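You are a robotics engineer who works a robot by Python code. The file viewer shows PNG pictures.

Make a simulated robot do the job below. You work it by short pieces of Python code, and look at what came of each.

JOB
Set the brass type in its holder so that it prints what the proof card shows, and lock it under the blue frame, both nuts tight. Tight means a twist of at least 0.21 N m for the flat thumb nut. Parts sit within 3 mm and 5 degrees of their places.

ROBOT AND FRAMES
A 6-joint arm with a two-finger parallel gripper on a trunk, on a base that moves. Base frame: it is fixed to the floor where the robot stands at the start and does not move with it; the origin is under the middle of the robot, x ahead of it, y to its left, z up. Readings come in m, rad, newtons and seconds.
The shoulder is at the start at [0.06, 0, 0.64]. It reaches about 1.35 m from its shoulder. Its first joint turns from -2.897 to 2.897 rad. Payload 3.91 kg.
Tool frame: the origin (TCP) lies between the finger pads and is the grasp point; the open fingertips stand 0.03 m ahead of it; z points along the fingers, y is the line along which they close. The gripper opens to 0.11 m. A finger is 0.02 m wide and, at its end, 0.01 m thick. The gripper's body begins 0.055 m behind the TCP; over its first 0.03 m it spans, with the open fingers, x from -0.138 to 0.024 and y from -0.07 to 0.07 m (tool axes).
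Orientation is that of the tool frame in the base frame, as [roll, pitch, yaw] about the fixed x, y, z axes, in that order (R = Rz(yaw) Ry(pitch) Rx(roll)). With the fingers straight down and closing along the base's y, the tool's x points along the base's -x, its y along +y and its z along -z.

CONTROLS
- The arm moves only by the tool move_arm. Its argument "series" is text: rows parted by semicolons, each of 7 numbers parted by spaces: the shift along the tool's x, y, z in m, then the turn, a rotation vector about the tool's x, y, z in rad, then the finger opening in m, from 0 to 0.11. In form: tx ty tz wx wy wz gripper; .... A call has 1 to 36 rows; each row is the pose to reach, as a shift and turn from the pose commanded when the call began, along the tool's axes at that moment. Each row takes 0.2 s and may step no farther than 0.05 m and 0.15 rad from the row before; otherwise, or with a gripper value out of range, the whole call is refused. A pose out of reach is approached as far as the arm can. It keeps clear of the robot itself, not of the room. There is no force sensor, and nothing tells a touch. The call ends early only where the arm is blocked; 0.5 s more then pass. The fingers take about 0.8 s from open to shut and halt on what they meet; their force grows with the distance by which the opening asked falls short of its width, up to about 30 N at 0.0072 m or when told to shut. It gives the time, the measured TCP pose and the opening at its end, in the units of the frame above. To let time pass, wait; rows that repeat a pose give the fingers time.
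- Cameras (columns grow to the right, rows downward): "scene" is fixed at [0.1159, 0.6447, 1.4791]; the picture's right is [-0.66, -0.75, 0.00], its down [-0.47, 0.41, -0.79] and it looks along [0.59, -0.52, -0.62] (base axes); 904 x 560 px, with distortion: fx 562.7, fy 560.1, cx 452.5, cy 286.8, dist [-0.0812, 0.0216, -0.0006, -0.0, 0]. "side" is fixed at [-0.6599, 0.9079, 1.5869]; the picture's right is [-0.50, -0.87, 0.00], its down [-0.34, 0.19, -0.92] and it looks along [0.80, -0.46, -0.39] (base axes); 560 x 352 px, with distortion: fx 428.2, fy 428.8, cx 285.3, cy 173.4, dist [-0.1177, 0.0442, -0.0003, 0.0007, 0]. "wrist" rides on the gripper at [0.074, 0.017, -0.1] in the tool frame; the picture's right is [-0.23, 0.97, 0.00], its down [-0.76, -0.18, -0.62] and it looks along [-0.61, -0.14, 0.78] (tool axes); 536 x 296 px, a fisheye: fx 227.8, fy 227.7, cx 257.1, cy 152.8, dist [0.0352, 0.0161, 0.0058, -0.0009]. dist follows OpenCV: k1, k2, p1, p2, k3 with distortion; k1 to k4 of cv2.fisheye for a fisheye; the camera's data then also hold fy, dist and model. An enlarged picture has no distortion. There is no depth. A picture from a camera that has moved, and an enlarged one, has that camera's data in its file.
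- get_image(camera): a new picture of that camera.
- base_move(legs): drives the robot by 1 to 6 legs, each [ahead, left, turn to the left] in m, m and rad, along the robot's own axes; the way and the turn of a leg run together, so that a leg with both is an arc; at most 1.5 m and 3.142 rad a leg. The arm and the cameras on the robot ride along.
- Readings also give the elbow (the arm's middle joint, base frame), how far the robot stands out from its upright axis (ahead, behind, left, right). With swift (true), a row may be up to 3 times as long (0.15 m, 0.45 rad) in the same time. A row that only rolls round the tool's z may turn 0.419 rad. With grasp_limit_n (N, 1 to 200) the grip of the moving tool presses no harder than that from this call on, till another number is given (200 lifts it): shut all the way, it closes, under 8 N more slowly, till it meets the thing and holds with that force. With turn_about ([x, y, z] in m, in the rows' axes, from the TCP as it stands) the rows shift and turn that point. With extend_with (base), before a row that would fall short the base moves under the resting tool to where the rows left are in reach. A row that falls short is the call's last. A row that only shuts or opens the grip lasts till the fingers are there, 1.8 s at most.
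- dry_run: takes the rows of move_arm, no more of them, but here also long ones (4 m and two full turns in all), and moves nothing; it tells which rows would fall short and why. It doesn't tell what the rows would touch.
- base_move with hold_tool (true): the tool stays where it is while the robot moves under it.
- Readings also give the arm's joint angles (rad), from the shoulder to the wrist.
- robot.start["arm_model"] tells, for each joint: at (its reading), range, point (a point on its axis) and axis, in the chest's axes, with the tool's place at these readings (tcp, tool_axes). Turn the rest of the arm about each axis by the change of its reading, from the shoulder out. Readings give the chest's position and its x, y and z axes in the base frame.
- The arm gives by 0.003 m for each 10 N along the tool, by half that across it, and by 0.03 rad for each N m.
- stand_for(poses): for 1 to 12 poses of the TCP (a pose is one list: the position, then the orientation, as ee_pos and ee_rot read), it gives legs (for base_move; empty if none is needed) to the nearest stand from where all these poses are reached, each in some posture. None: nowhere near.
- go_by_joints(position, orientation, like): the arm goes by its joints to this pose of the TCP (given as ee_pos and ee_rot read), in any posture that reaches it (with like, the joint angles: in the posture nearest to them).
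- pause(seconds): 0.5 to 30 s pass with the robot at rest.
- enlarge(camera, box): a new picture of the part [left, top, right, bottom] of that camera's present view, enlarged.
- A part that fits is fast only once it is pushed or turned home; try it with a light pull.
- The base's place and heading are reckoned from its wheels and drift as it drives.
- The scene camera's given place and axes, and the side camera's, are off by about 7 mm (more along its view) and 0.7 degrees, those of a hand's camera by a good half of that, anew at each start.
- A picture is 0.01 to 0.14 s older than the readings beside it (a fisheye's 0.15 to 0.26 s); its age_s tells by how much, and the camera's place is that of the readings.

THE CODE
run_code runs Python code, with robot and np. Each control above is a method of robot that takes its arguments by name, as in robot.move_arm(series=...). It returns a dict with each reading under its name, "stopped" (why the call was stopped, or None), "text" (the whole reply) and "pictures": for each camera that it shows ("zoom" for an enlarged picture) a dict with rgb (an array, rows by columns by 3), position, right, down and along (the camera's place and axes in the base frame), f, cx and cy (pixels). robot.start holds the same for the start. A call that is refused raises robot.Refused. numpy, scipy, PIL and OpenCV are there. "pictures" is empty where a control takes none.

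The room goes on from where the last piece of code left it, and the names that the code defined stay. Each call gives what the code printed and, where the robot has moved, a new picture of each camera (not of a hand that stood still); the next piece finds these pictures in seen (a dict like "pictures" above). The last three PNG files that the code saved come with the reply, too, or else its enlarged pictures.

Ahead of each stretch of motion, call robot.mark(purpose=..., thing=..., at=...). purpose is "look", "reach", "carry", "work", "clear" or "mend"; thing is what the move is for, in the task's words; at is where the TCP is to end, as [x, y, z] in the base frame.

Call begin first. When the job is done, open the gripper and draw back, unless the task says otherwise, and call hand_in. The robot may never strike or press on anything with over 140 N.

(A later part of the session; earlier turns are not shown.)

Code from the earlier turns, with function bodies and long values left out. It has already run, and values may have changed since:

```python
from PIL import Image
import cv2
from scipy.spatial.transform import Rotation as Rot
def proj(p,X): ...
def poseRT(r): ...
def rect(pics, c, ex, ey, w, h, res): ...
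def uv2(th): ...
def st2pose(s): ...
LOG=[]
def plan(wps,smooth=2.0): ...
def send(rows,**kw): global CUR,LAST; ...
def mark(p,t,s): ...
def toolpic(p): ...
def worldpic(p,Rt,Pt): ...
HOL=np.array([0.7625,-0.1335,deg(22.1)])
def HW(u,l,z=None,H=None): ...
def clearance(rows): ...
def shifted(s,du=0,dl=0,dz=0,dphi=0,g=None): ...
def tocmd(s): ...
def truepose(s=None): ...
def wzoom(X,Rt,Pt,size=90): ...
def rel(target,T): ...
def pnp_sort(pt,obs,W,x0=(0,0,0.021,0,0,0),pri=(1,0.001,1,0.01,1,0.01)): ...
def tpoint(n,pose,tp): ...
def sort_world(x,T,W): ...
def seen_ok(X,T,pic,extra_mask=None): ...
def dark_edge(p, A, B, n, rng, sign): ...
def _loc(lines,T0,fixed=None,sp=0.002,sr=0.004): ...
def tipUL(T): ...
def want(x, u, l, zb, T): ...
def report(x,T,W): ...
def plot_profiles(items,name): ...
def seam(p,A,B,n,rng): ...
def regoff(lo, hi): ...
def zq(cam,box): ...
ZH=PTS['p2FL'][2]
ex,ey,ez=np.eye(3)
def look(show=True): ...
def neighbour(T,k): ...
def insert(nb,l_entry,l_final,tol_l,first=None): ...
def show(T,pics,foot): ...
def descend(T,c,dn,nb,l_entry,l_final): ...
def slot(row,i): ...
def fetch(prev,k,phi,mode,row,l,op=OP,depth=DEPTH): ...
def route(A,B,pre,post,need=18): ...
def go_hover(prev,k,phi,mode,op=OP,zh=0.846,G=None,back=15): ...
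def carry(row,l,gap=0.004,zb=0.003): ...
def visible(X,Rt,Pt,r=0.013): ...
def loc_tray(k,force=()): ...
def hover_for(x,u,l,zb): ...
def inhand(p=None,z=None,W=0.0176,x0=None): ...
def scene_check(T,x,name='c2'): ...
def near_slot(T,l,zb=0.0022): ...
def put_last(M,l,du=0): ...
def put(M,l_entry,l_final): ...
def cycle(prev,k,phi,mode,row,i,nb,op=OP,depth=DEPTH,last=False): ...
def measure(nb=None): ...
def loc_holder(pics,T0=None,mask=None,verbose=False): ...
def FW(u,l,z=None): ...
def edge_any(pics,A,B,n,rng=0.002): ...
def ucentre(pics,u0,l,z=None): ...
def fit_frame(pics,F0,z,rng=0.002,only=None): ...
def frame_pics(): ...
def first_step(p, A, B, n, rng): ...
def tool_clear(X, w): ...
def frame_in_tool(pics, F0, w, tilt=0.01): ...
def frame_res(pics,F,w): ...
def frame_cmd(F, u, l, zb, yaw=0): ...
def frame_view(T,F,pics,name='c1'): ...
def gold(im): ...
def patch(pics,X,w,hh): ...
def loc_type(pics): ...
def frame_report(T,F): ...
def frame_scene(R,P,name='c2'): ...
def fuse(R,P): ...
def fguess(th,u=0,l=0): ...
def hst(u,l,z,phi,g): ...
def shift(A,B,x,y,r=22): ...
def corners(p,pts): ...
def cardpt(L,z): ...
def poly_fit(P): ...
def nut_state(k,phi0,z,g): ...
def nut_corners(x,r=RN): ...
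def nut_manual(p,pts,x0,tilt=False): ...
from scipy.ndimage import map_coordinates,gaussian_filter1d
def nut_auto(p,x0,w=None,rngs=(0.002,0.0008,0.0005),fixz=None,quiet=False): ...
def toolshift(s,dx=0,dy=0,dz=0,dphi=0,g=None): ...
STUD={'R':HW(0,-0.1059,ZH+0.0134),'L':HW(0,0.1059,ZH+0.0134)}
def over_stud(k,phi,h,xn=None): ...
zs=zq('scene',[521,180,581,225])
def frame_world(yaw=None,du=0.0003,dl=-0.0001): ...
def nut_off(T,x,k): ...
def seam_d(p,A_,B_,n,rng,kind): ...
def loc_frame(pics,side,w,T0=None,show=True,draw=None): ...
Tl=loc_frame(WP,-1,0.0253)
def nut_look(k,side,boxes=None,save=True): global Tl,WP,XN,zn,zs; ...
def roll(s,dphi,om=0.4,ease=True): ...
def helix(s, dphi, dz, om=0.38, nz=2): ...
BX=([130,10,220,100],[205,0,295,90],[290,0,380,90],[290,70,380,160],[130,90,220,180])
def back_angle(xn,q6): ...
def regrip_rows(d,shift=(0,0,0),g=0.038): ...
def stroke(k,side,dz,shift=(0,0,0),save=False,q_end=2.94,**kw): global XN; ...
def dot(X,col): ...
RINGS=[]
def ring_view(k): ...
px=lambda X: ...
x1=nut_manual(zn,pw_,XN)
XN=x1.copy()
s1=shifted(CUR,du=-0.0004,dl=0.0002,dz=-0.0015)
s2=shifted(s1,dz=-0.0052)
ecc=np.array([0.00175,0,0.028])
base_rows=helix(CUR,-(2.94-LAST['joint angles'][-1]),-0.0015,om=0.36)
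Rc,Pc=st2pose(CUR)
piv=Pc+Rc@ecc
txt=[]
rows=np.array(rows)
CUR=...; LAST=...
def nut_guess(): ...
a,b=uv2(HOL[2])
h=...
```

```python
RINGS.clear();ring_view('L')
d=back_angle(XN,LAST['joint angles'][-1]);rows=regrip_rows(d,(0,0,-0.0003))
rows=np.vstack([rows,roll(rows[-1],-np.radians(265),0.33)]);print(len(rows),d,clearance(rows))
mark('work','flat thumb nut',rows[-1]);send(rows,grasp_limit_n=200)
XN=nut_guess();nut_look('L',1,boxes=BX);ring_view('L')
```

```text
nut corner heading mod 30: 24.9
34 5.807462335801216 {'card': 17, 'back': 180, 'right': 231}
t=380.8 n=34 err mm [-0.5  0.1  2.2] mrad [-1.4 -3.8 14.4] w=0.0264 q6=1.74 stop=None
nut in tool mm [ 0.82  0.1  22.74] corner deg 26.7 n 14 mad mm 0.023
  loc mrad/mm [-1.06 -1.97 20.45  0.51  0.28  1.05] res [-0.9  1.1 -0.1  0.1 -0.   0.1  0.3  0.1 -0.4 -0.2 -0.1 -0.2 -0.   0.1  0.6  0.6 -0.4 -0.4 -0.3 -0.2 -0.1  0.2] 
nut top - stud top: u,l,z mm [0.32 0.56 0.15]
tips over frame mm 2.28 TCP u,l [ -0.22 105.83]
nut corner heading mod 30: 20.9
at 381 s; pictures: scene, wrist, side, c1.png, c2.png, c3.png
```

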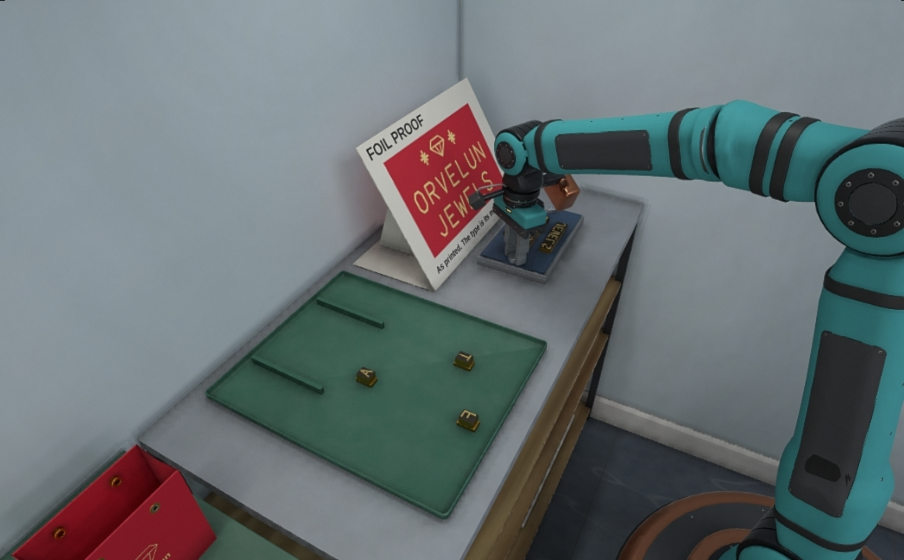

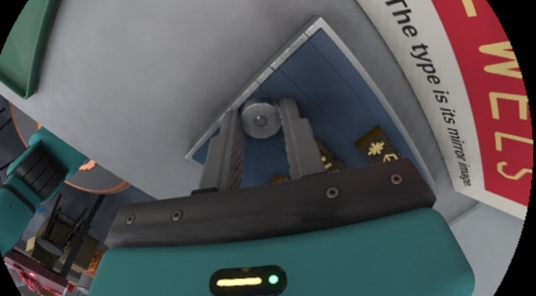

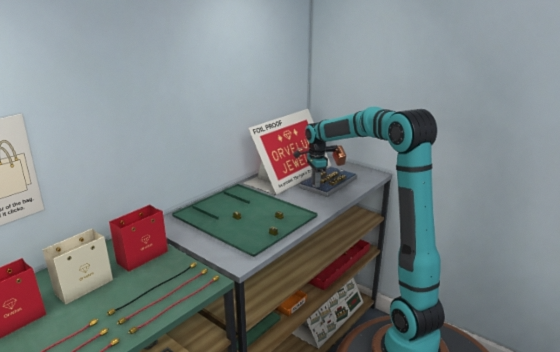

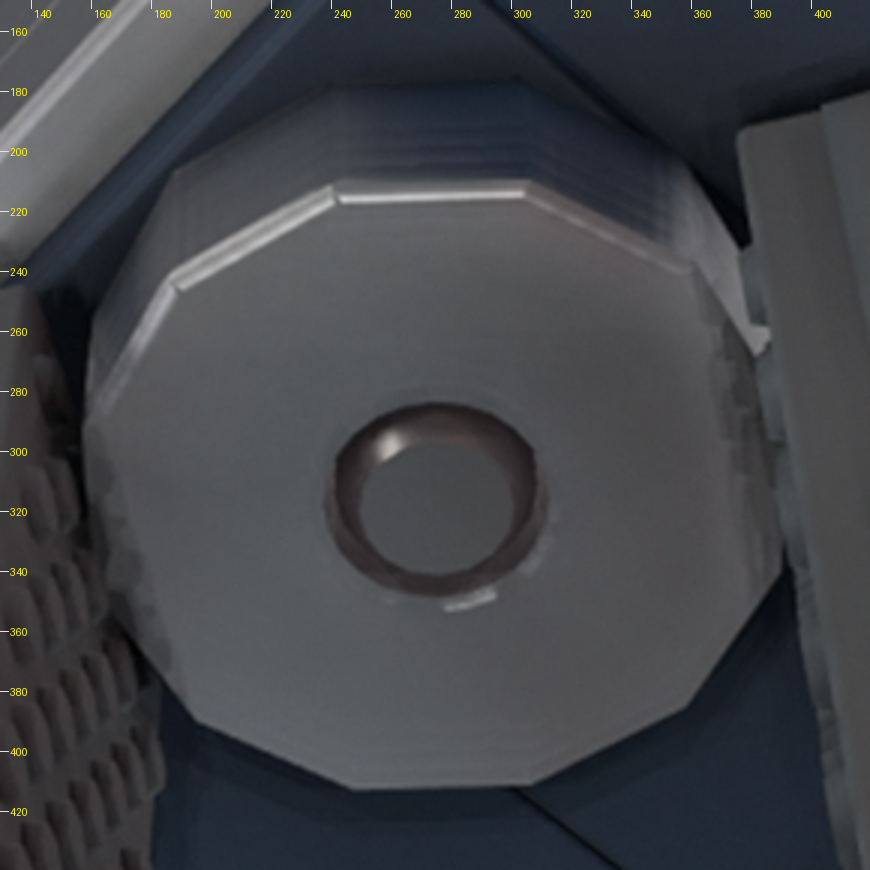

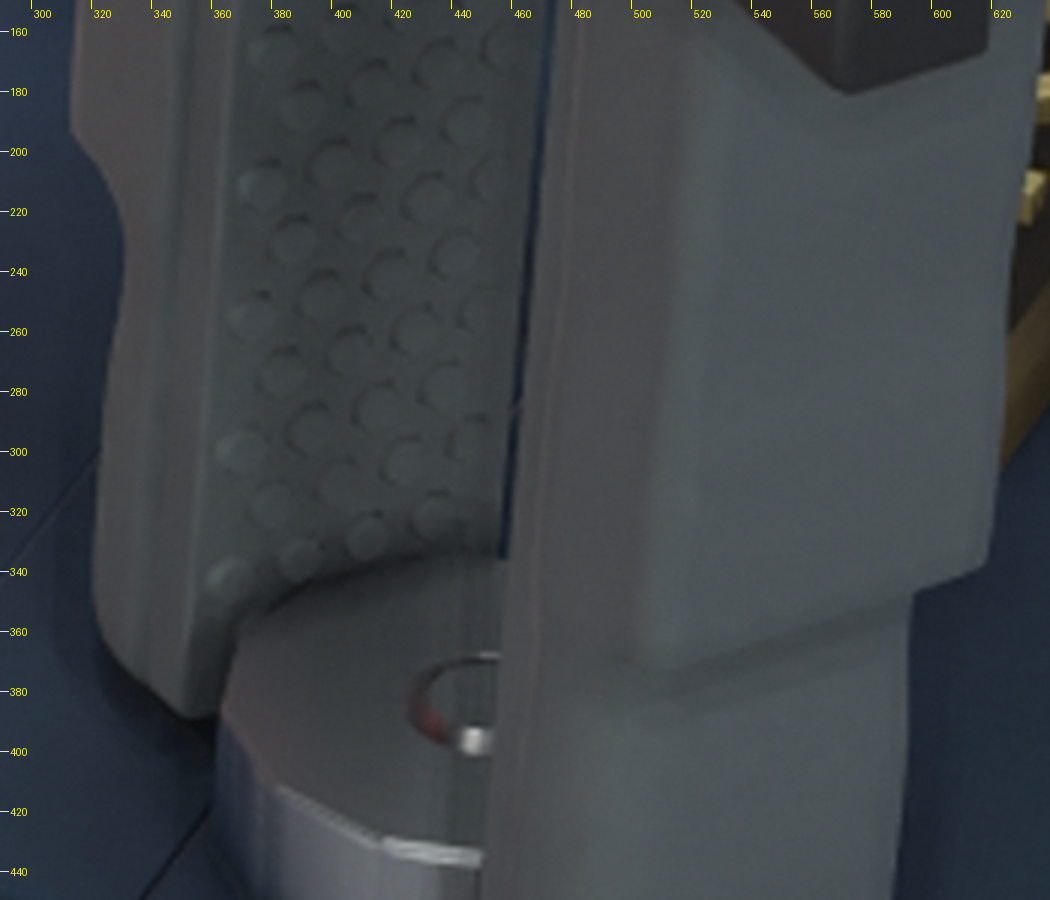

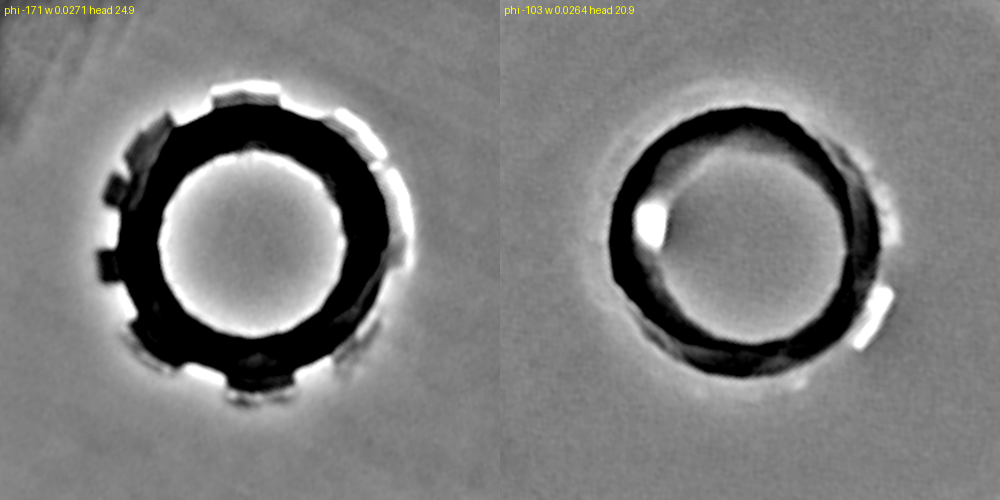

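```python
zs_b=zs;s=shifted(CUR,dz=0.003);mark('work','flat thumb nut',s);send([shifted(CUR,dz=0.0015),s])
XN=nut_guess();nut_look('L',1,boxes=BX,save=False)
A=zs_b['rgb'].astype(np.float32).mean(2);B=zs['rgb'].astype(np.float32).mean(2)
for n,(x,y,r) in dict(nut=(420,430,14),finger=(510,375,16),frame=(330,465,14)).items(): print(n,np.round(shift(A,B,x,y,r),2))
Image.fromarray(zs['rgb']).save('c2.png')
```

```text
t=381.3 n=2 err mm [-0.5  0.1 -0.8] mrad [-1.9 -1.7 10.4] w=0.0263 q6=1.744 stop=None
nut in tool mm [ 0.97  0.08 22.63] corner deg 26.5 n 14 mad mm 0.026
  loc mrad/mm [-1.07 -1.41 11.49  0.51  0.12 -1.91] res [-1.1  1.   0.   0.2  0.1  0.1 -0.  -0.1 -0.1  0.1  0.  -0.1 -0.1 -0.2 -0.7  4.2 -0.6 -0.5 -0.2 -0.3  0.   0.4] 
nut top - stud top: u,l,z mm [0.33 0.53 0.3 ]
tips over frame mm 2.33 TCP u,l [ -0.29 105.69]
nut [-0.01 -0.02  1.  ]
finger [-1.09 -0.31  0.96]
frame [ 0.01 -0.05  0.99]
at 381 s; pictures: scene, wrist, side, c2.png
```

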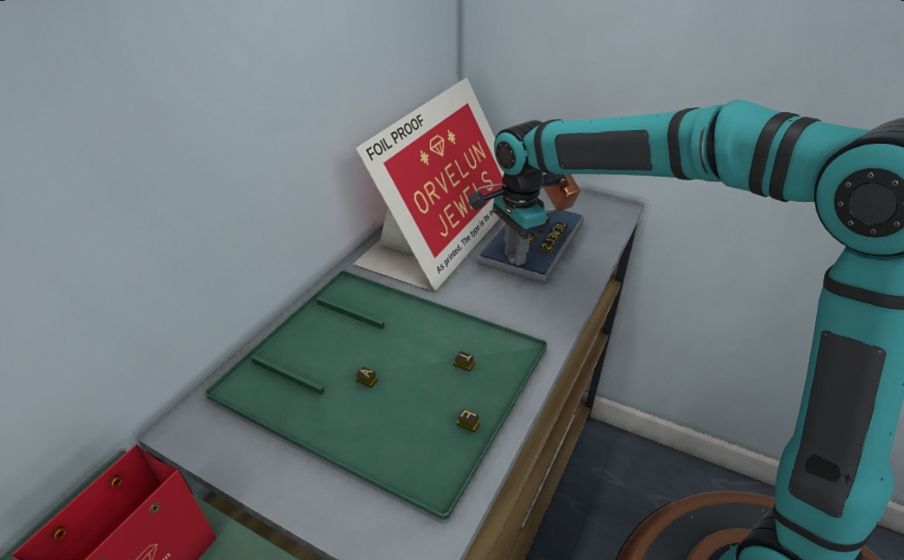

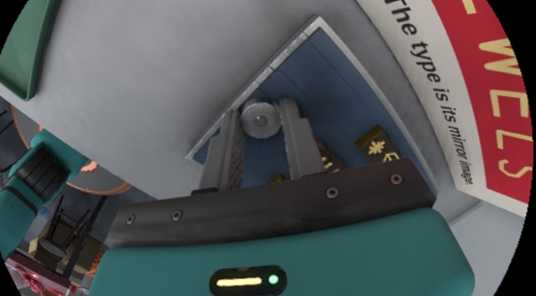

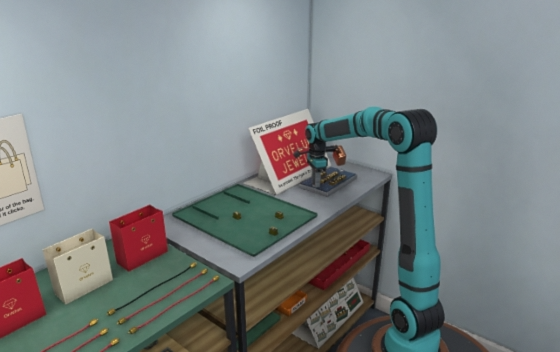

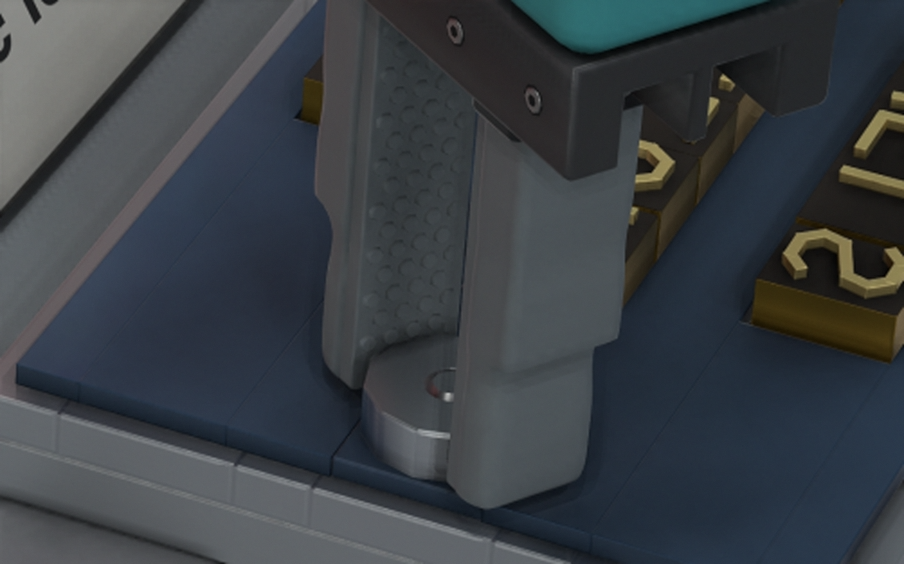

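```python
s0=shifted(CUR,g=0.042)
sE=shifted(s0,du=-0.15,dl=-0.03,dz=0.15,g=0.07)
mark('clear','flat thumb nut',sE)
send([s0])
rows=plan([(shifted(s0,dz=0.016),0.012),(shifted(s0,du=-0.004,dz=0.045,g=0.05),0.03),(sE,0.04)],2);print(clearance(rows))
send(rows)
pf=zq('scene',[455,190,605,284]);Image.fromarray(pf['rgb']).save('c1.png')
zl=zq('scene',[485,235,545,272]);zr=zq('scene',[521,188,581,225]);Image.fromarray(np.hstack([zl['rgb'][:,200:700],zr['rgb'][:,200:700]])).save('c2.png')
Tt=truepose();a,b=uv2(HOL[2])
pics=[wzoom(HW(u,l,ZH+0.01),*Tt) for u,l in((0,0.08),(0,0),(0,-0.08))]
Image.fromarray(rect([worldpic(p,*Tt) for p in pics],HW(0,0,ZH+0.012),-b,-a,0.29,0.18,0.00025)).save('c3.png')
```

```text
t=382.7 n=1 err mm [-1.   1.7  2.9] mrad [-1.9 -1.6  1.4] w=0.0423 q6=1.752 stop=None
{'card': 77, 'back': 241, 'right': 204}
t=385.2 n=9 err mm [-0.6  2.1  2.5] mrad [-1.9 -1.6  1.4] w=0.0697 q6=1.588 stop=None
at 385 s; pictures: scene, wrist, side, c1.png, c2.png, c3.png
```

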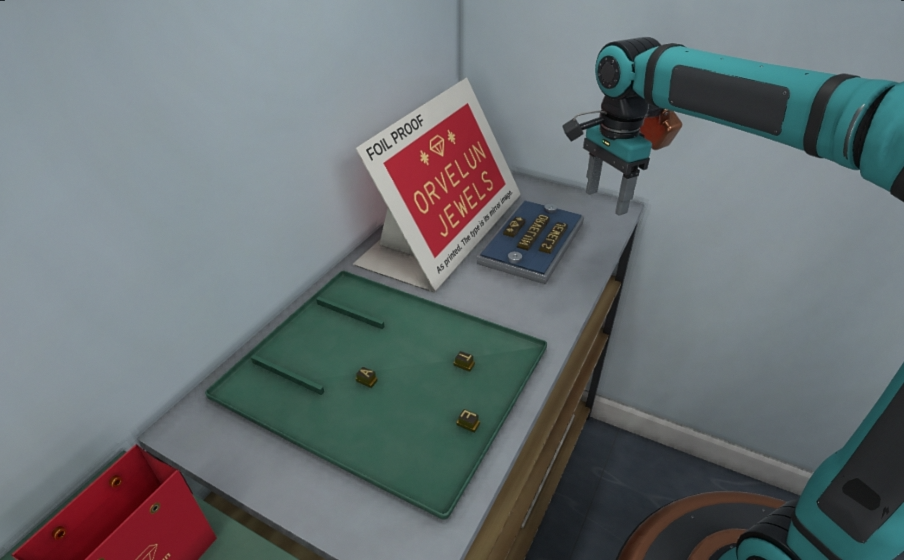

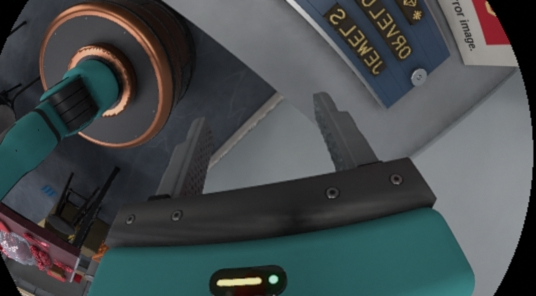

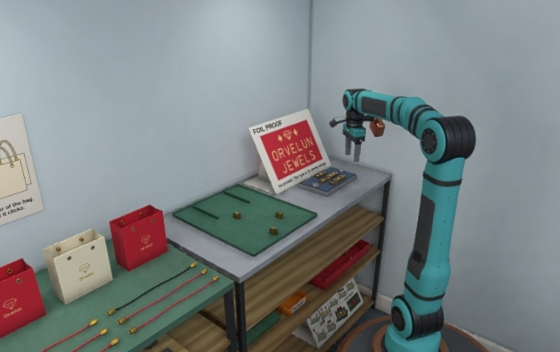

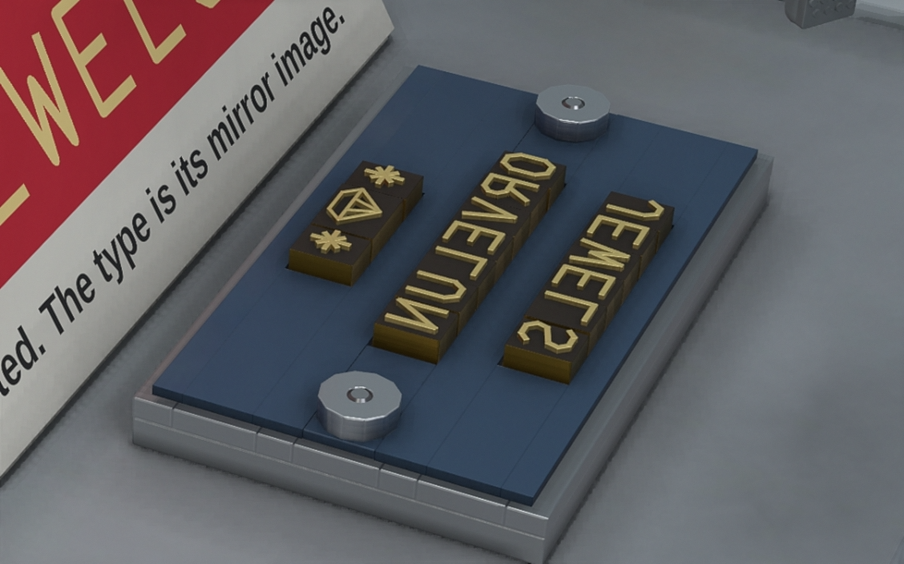

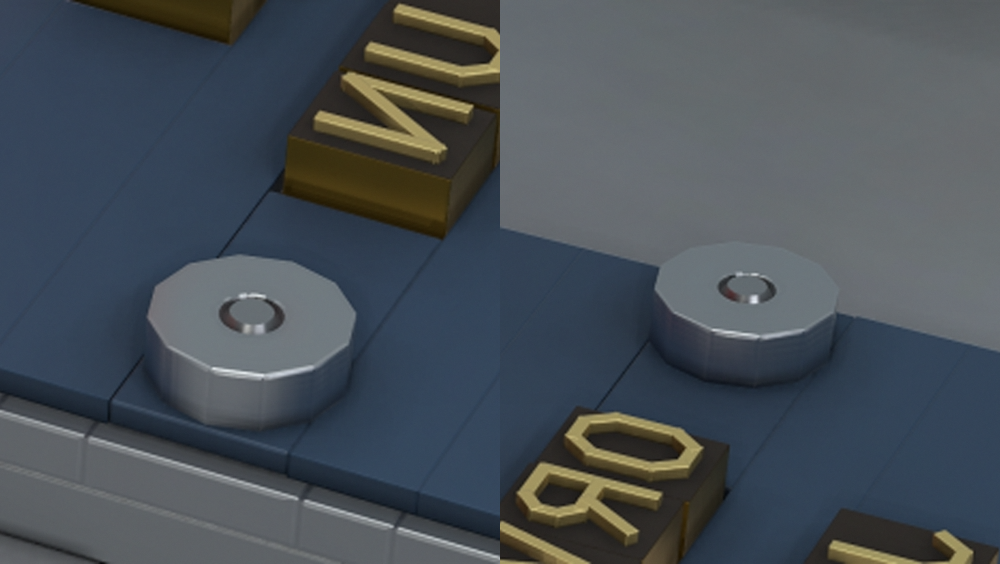

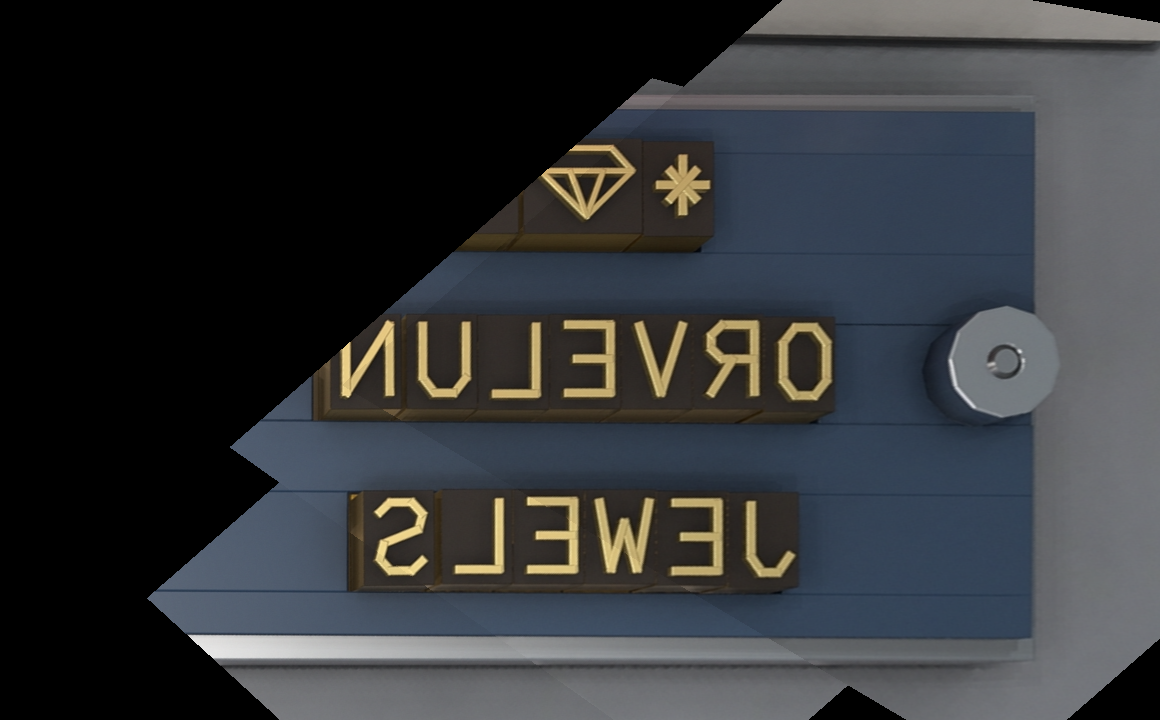

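Request:
hand_in()

```text
Handed in.
```

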